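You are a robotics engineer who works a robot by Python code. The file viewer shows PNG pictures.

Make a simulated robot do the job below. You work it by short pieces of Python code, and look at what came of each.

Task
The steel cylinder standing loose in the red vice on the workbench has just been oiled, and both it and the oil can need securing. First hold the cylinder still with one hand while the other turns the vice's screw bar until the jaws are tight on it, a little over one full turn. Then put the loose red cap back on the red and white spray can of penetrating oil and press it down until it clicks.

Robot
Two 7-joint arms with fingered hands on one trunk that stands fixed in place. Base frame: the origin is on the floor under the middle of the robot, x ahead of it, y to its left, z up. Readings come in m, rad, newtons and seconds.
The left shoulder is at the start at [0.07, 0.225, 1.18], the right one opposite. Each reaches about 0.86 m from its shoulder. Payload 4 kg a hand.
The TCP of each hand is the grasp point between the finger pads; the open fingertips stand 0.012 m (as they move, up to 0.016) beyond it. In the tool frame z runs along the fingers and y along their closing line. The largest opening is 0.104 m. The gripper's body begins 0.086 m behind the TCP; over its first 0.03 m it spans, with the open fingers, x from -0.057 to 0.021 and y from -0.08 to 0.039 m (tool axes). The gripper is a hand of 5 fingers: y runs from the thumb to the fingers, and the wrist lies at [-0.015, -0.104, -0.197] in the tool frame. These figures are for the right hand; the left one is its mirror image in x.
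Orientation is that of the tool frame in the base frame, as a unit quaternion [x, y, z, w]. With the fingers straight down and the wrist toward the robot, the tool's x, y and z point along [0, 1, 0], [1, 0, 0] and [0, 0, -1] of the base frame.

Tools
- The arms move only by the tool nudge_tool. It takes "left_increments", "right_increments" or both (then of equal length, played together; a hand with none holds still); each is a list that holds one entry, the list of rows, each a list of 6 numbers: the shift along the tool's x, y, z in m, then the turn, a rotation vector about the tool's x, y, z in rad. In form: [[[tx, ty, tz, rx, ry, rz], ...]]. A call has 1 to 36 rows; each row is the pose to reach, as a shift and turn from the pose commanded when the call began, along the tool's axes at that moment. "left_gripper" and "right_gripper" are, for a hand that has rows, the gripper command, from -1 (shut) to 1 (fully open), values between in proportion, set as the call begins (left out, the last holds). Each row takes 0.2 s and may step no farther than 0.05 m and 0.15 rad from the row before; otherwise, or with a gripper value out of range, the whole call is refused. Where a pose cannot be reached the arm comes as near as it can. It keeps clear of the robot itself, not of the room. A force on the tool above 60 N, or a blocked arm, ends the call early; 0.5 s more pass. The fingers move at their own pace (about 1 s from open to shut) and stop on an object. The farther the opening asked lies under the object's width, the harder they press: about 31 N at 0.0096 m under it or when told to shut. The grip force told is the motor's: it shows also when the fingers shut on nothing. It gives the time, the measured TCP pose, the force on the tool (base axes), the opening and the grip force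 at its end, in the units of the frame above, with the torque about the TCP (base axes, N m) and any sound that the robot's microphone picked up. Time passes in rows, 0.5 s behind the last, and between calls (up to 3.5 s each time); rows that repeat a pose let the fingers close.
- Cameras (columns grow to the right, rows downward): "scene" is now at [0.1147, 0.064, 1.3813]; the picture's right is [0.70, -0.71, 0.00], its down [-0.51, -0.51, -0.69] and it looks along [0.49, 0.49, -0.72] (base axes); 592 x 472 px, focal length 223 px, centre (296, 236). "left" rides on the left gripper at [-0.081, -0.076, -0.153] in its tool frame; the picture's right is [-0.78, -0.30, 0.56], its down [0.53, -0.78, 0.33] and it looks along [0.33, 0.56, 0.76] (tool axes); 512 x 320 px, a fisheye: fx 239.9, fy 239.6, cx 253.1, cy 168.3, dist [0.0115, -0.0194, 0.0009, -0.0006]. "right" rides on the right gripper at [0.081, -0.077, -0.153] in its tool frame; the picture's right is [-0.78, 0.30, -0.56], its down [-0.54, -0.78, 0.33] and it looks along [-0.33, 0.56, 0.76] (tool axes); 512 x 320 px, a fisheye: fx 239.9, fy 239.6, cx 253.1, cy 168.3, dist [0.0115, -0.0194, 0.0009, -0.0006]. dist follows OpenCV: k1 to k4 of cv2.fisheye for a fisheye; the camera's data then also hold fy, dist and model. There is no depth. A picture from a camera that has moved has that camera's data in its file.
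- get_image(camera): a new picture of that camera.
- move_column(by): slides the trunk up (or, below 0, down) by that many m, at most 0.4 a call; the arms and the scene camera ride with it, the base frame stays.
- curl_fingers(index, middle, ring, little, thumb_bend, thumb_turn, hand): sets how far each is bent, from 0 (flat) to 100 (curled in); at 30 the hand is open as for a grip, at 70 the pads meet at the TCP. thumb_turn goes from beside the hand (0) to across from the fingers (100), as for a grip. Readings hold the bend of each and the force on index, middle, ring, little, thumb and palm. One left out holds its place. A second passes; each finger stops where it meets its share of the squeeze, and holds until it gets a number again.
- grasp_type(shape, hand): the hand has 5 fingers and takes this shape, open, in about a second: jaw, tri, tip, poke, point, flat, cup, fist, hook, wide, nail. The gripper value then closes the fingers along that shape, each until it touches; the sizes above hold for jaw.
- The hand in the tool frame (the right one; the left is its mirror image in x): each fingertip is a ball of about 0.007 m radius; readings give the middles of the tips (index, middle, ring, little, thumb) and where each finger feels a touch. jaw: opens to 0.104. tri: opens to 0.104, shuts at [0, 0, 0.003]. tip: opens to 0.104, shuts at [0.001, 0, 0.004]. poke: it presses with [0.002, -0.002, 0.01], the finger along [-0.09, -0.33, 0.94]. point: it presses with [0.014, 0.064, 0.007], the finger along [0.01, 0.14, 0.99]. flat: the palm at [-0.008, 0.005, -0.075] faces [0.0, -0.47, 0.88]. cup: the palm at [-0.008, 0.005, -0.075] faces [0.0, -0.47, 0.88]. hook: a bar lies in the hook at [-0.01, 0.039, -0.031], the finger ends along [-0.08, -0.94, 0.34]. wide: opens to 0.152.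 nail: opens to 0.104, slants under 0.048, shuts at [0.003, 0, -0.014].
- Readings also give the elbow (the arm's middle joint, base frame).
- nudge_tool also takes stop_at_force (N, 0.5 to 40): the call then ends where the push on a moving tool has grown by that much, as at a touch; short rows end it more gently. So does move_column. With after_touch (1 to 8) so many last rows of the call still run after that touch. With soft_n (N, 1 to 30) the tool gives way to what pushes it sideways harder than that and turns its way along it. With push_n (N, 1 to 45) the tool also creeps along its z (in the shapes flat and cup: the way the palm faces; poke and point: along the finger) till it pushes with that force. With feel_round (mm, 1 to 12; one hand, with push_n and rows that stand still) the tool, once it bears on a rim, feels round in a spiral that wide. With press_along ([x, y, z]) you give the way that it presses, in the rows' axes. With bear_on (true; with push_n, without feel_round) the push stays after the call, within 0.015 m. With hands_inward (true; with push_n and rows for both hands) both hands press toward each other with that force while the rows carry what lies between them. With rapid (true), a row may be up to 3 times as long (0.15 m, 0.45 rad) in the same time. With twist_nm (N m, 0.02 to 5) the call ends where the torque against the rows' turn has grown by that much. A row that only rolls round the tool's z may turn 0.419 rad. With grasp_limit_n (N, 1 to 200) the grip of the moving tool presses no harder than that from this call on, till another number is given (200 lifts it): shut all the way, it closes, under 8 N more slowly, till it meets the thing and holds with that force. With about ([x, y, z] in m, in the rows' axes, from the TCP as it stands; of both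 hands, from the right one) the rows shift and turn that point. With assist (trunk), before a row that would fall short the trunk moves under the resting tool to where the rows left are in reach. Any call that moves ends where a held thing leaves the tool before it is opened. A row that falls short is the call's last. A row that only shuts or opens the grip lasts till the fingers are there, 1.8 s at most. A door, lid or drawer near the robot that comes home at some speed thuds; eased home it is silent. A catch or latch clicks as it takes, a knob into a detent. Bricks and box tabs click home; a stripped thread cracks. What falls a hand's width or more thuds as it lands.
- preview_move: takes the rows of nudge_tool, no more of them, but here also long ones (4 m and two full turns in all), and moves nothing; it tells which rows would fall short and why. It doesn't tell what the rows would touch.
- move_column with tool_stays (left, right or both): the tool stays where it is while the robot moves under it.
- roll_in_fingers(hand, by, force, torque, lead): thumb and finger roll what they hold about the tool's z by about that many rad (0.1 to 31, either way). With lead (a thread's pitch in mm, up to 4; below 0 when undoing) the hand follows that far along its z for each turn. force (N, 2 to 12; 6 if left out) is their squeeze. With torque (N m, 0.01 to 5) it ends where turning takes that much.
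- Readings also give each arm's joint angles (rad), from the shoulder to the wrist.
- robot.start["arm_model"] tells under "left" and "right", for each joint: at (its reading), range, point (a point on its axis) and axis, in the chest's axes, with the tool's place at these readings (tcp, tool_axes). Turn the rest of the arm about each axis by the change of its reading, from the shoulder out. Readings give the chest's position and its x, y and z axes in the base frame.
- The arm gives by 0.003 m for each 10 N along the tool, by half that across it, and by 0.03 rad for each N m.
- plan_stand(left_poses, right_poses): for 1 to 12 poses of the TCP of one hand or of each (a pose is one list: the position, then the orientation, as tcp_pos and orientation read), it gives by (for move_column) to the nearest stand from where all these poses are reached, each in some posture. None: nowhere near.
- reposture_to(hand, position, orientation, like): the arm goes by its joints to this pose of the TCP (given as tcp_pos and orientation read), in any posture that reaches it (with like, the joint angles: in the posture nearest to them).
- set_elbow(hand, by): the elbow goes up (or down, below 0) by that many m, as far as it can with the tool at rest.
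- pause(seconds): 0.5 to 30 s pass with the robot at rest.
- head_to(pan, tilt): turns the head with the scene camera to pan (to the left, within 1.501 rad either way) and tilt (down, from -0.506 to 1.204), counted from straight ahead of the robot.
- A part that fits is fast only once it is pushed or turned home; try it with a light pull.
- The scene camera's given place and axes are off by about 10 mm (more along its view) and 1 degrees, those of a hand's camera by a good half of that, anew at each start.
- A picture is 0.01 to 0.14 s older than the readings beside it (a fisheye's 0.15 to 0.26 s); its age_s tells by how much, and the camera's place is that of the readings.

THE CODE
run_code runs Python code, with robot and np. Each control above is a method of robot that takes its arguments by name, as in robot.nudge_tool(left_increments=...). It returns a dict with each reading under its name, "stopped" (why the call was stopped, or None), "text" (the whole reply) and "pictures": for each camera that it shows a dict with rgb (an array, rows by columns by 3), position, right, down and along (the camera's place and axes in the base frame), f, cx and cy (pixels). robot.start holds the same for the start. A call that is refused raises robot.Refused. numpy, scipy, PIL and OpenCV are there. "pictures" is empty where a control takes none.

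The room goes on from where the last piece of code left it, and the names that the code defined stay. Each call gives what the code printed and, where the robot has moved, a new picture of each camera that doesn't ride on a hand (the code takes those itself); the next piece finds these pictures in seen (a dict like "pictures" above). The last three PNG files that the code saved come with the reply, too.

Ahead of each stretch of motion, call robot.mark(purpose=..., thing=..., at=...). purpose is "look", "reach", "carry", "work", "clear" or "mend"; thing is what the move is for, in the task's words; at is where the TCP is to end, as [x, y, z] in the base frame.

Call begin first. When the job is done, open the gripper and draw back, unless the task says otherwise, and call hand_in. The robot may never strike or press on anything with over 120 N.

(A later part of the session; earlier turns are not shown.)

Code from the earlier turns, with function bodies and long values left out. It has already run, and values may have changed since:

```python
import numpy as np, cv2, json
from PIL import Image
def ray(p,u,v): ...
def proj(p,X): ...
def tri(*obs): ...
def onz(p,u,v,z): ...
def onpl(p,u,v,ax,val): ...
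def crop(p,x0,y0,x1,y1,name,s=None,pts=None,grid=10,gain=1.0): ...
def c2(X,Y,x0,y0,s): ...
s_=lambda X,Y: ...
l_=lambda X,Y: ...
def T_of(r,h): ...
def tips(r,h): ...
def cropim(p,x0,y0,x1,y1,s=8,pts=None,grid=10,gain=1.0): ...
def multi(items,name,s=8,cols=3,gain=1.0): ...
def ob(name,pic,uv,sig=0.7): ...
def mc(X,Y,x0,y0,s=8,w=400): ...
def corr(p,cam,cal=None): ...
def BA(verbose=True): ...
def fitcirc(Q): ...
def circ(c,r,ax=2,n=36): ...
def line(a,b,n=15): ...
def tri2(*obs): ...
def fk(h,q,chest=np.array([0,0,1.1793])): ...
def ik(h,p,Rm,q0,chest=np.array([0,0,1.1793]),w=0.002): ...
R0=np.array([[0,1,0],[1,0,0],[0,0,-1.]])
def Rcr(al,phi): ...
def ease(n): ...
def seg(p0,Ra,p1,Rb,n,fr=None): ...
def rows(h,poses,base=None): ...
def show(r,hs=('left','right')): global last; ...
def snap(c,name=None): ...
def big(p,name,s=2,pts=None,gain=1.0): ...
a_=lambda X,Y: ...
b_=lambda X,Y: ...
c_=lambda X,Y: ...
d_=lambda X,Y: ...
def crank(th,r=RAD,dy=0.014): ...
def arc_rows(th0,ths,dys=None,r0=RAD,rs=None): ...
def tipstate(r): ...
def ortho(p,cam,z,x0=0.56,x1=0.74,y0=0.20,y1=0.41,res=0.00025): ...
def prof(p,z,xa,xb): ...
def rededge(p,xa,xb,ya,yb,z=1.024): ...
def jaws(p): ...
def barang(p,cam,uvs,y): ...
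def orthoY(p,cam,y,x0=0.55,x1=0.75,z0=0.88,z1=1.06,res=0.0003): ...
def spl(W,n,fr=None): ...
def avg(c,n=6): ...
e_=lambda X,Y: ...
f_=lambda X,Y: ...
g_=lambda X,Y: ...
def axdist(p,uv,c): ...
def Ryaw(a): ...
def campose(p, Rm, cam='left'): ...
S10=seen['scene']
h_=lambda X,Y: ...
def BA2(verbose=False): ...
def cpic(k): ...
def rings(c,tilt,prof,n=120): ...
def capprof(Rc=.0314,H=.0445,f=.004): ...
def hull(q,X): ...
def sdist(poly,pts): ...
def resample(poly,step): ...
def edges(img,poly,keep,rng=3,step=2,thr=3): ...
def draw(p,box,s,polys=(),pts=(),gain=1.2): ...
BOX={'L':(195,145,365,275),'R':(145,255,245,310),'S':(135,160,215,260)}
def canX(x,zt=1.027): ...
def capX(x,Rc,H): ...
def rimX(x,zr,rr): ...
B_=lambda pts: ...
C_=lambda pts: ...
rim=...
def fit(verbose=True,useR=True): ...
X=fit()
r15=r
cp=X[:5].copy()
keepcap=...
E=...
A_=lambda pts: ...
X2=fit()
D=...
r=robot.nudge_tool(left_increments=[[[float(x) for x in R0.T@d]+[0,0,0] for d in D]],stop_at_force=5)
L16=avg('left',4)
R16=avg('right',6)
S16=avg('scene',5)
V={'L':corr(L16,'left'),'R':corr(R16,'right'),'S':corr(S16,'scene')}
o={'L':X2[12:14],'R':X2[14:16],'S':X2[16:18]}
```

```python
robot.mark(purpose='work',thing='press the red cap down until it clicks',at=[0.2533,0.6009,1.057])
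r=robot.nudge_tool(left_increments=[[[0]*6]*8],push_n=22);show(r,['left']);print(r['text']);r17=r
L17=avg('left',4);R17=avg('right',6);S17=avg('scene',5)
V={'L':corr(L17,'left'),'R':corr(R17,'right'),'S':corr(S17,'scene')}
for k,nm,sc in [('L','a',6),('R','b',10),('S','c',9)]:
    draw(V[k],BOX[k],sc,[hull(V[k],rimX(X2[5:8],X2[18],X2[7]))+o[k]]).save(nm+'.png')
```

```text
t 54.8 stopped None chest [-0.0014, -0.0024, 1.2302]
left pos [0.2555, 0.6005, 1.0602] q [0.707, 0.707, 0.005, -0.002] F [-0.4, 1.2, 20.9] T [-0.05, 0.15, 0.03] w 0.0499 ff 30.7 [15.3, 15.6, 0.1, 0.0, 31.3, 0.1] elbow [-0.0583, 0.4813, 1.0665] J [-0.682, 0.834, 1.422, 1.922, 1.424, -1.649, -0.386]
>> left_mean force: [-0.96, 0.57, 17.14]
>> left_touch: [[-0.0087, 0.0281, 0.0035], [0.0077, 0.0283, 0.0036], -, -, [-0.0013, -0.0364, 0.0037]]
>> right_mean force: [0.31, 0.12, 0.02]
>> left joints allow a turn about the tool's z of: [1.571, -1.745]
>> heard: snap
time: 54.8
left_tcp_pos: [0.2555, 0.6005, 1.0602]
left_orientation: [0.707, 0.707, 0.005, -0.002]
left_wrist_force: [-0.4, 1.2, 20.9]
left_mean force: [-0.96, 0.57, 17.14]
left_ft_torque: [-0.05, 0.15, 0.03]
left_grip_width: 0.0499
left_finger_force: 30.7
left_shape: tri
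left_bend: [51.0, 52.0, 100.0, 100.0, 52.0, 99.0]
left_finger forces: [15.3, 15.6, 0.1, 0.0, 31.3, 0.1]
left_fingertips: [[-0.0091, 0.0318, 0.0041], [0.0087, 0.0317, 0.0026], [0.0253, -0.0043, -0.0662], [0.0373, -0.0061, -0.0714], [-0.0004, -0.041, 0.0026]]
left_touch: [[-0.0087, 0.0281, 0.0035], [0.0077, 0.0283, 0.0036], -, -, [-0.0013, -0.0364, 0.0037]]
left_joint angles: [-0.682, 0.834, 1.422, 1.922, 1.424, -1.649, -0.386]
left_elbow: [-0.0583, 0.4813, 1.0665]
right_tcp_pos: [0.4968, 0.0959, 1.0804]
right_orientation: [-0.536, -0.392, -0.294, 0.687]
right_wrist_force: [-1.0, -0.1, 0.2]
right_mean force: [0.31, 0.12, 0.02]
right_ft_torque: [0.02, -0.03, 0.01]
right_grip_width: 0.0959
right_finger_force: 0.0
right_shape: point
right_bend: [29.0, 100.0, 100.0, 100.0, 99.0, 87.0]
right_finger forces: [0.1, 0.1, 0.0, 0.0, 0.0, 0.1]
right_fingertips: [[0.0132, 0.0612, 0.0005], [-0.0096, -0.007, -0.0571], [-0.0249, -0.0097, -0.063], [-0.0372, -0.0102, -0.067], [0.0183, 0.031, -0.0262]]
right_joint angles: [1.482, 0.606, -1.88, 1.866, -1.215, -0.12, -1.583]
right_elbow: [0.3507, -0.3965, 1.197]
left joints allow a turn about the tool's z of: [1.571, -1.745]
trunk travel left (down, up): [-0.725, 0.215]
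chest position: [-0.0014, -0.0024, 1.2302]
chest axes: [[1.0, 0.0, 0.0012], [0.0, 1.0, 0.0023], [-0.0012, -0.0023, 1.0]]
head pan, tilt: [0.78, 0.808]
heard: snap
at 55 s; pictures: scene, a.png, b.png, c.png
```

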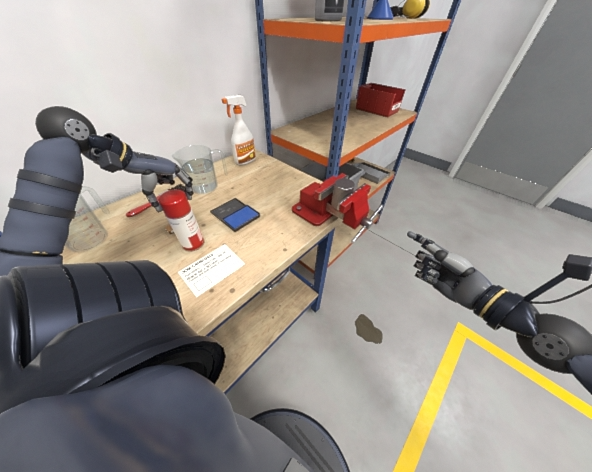

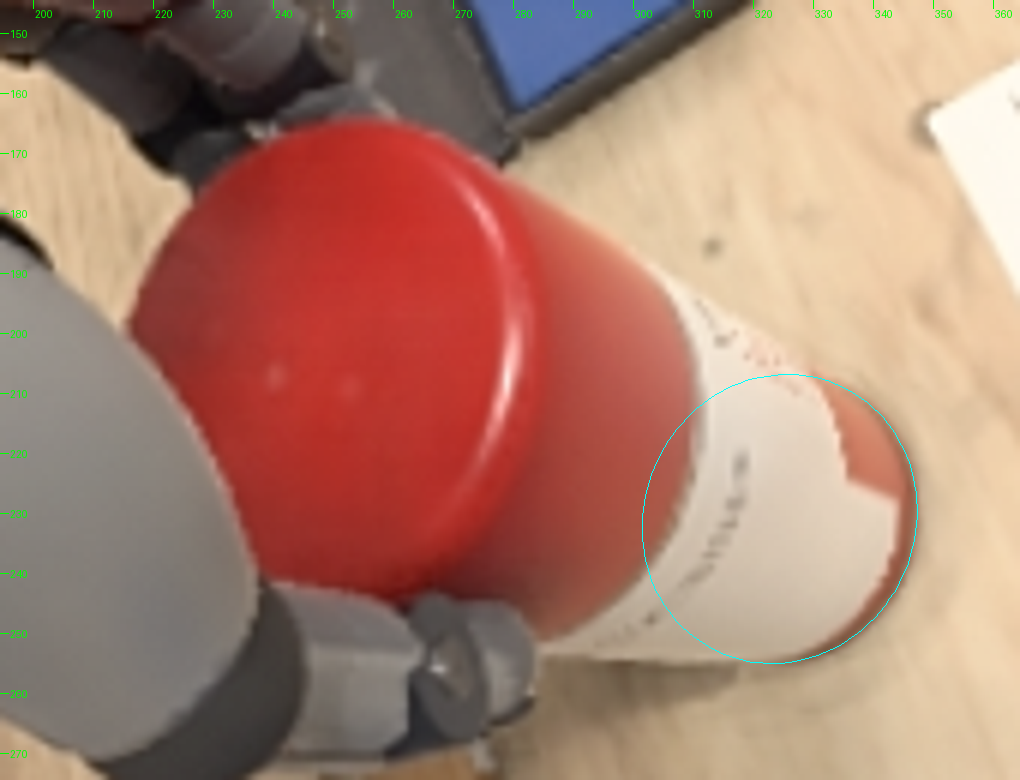

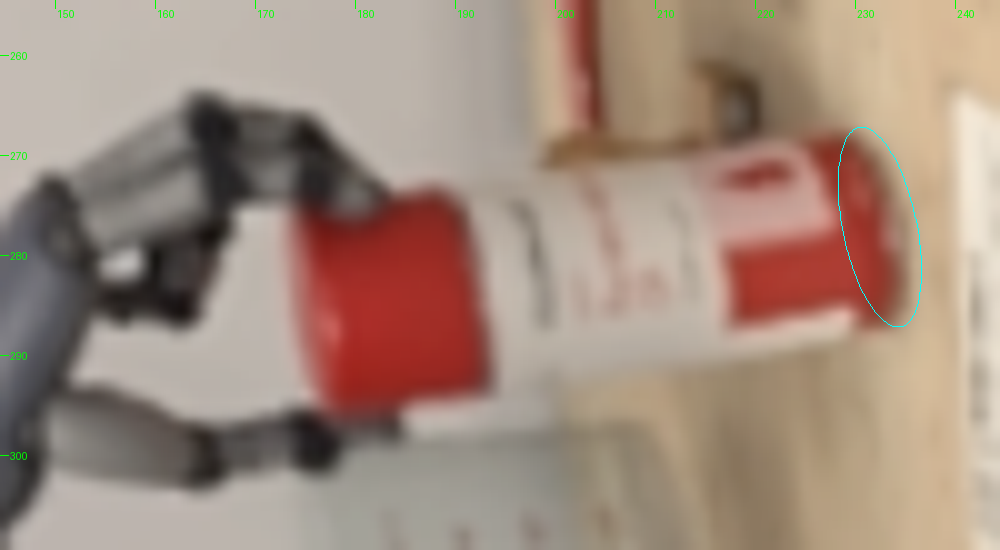

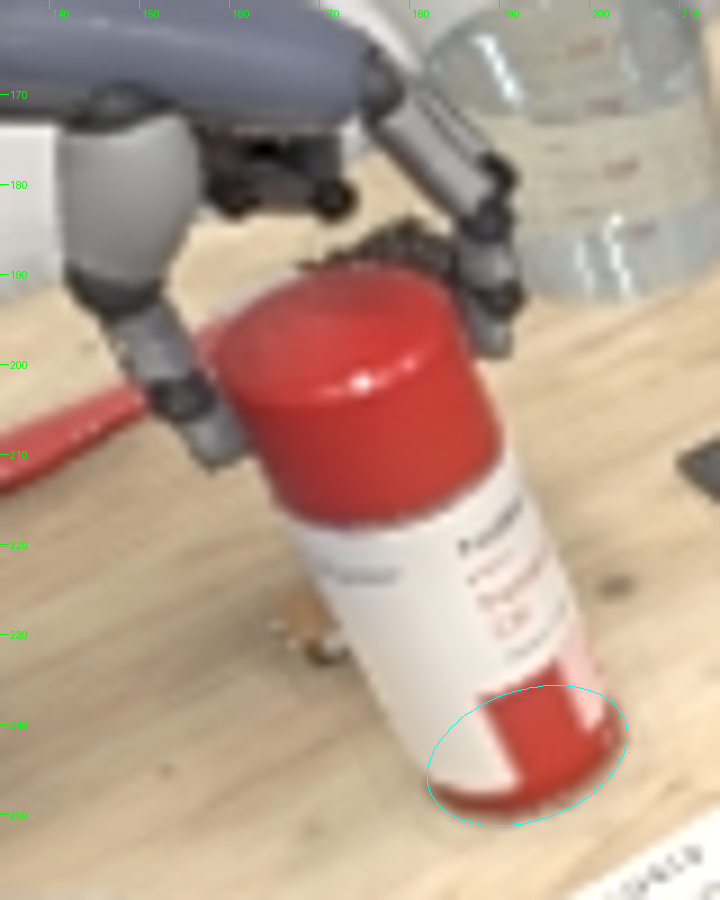

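```python
D=[[0,0,.003],[0,0,.005],[0,0,.005],[0,0,.006]]+list(spl([[0,0,.006],[0,0,.06],[0.02,-0.035,.105],[0.075,-0.15,.125]],10))
rr=[[[float(x) for x in R0.T@np.array(d)]+[0,0,0] for d in D]]
print(np.array(D));print(robot.preview_move(left_increments=rr)['text'])
robot.mark(purpose='clear',thing='red cap on the spray can',at=[0.33,0.45,1.18])
r=robot.nudge_tool(left_increments=rr,left_gripper=1);show(r)
L18=avg('left',4);R18=avg('right',6);S18=avg('scene',5)
big(corr(L18,'left'),'a.png',gain=1.15)
Image.fromarray(np.hstack([np.array(cropim(p,110,75,400,310,s=3)) for p in (S10,S18)])).save('b.png')
multi([(R18,150,255,250,310),(S18,140,180,220,260),(S18,305,165,390,250)],'c.png',s=6)
```

```text
[[ 0.      0.      0.003 ]
 [ 0.      0.      0.005 ]
 [ 0.      0.      0.005 ]
 [ 0.      0.      0.006 ]
 [ 0.      0.      0.0131]
 [ 0.      0.      0.0334]
 [ 0.0001 -0.0002  0.0632]
 [ 0.0095 -0.0163  0.0913]
 [ 0.0227 -0.0401  0.107 ]
 [ 0.0351 -0.0644  0.1147]
 [ 0.0484 -0.0919  0.1206]
 [ 0.0628 -0.1228  0.1241]
 [ 0.0719 -0.143   0.1249]
 [ 0.075  -0.15    0.125 ]]
every row is in reach
left fingertips at the last pose, as now bent (base frame): [[0.362, 0.443, 1.169], [0.362, 0.461, 1.17], [0.326, 0.477, 1.239], [0.324, 0.489, 1.244], [0.289, 0.452, 1.17]]
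t 58.0 stopped None chest [0.0002, 0.0003, 1.2294]
left pos [0.33, 0.452, 1.173] q [0.707, 0.707, 0.0, -0.002] F [-0.4, -0.1, -0.5] T [0.01, 0.0, -0.01] w 0.0968 ff 0.1 [0.0, 0.0, 0.1, 0.1, 0.1, 0.0] elbow [0.0159, 0.5422, 1.1536] J [-0.658, 1.229, 1.44, 2.225, 1.573, -1.724, 0.316]
right pos [0.4979, 0.0979, 1.0789] q [-0.538, -0.39, -0.293, 0.687] F [-0.1, -0.2, 0.0] T [0.03, -0.02, -0.02] w 0.0959 ff 0.0 [0.0, 0.1, 0.0, 0.0, 0.0, 0.1] elbow [0.3507, -0.3965, 1.197] J [1.485, 0.604, -1.881, 1.866, -1.211, -0.12, -1.583]
>> left joints allow a turn about the tool's z of: [1.745, -0.873]
at 63 s; pictures: scene, a.png, b.png, c.png
```

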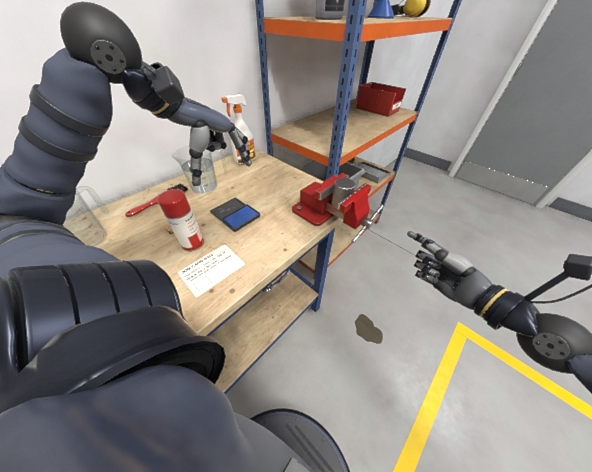

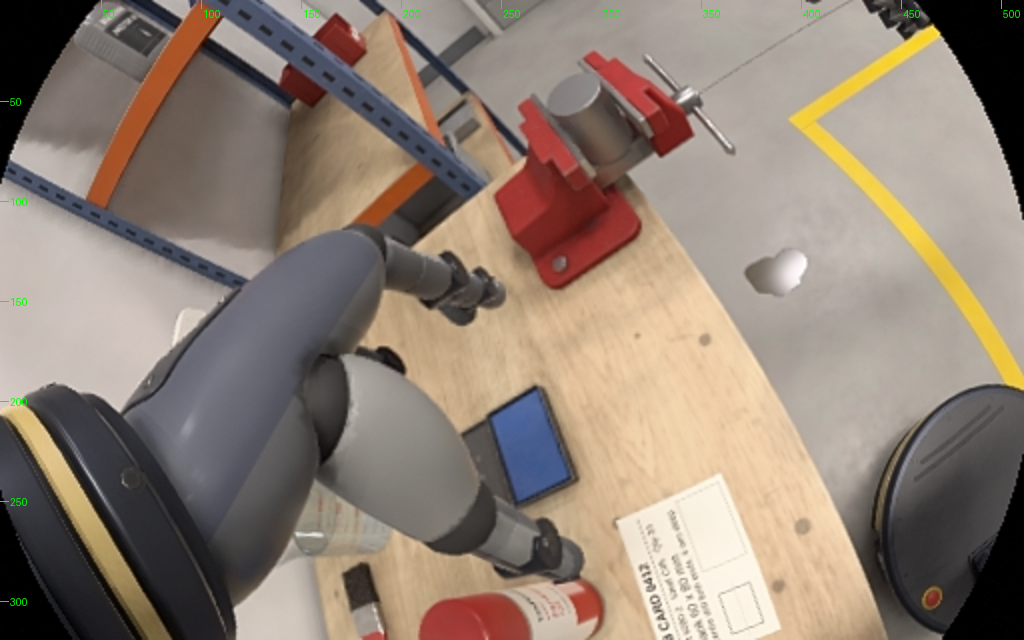

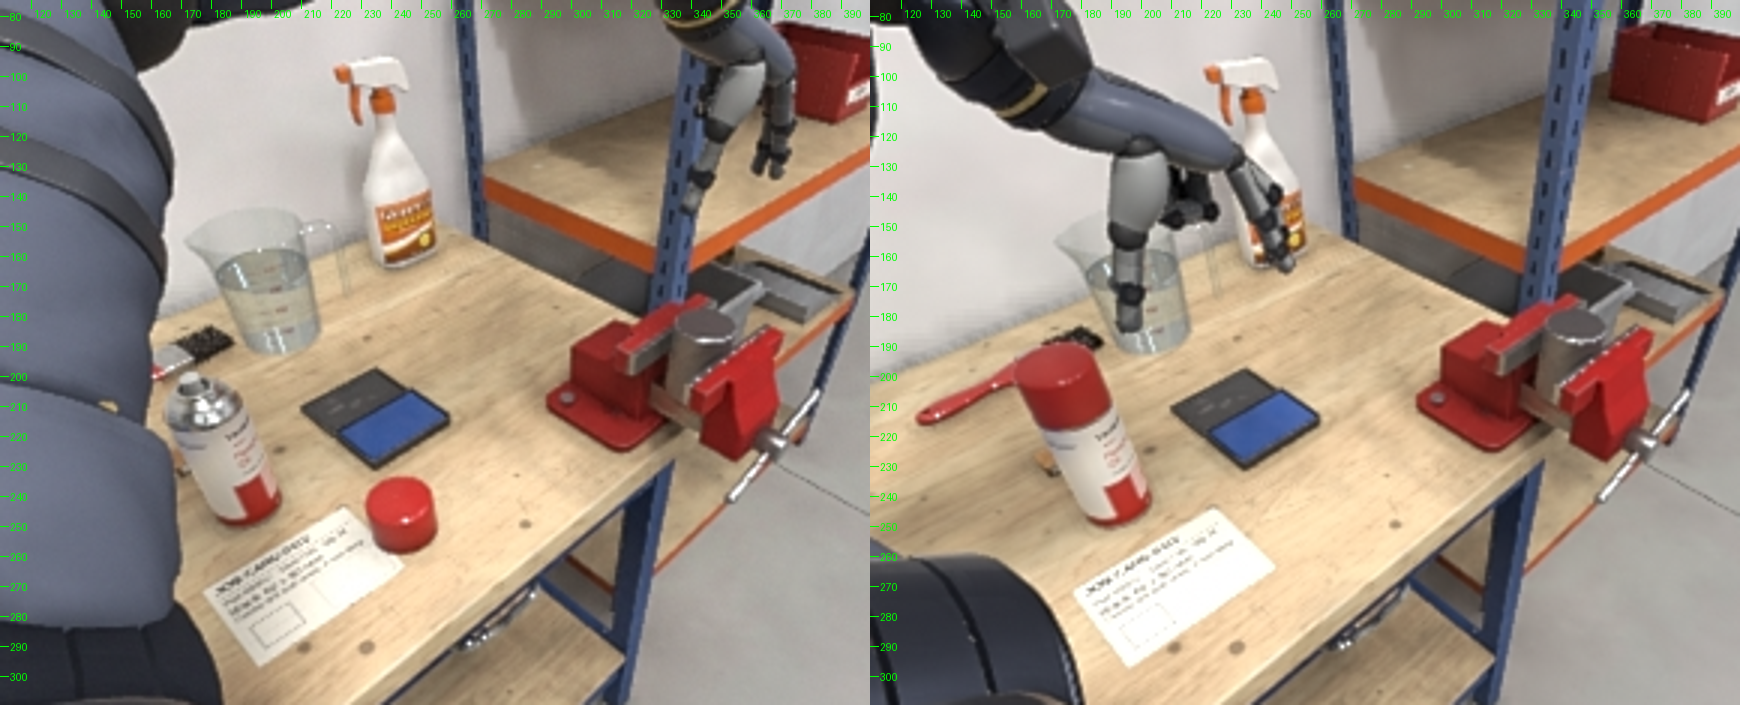

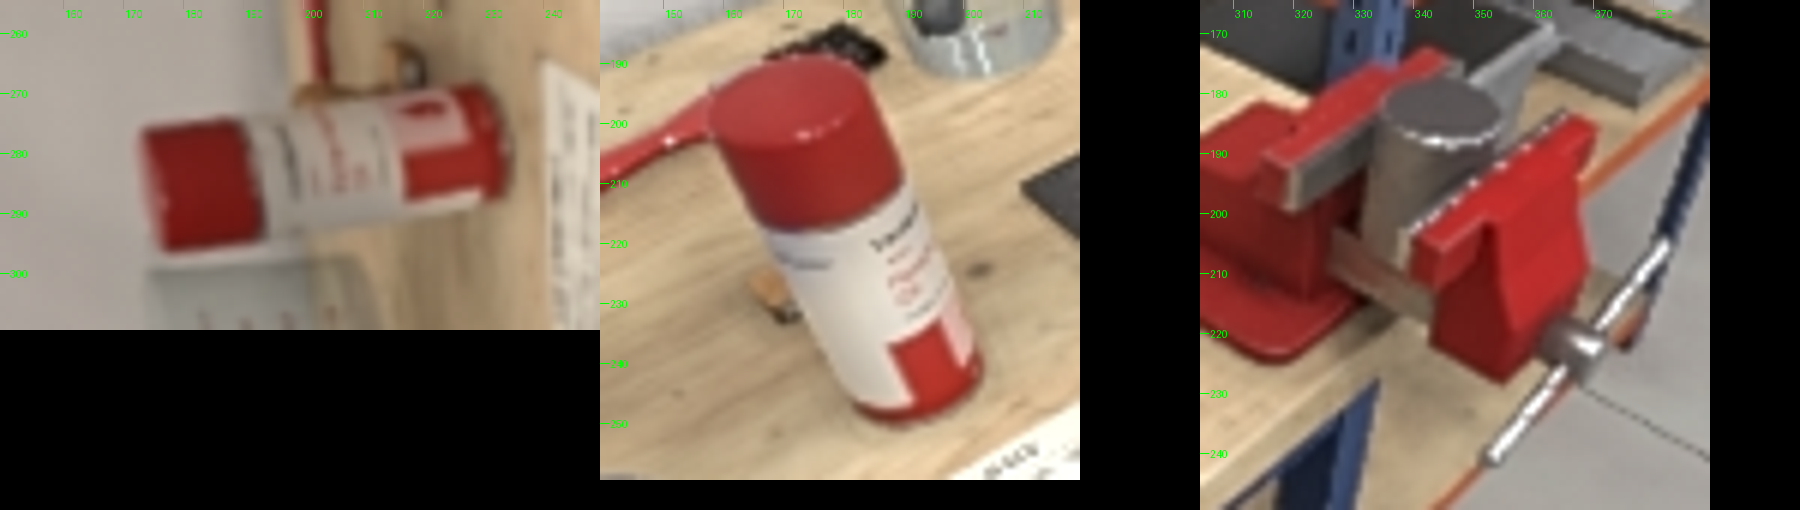

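Request:
hand_in()

```text
Handed in.
```

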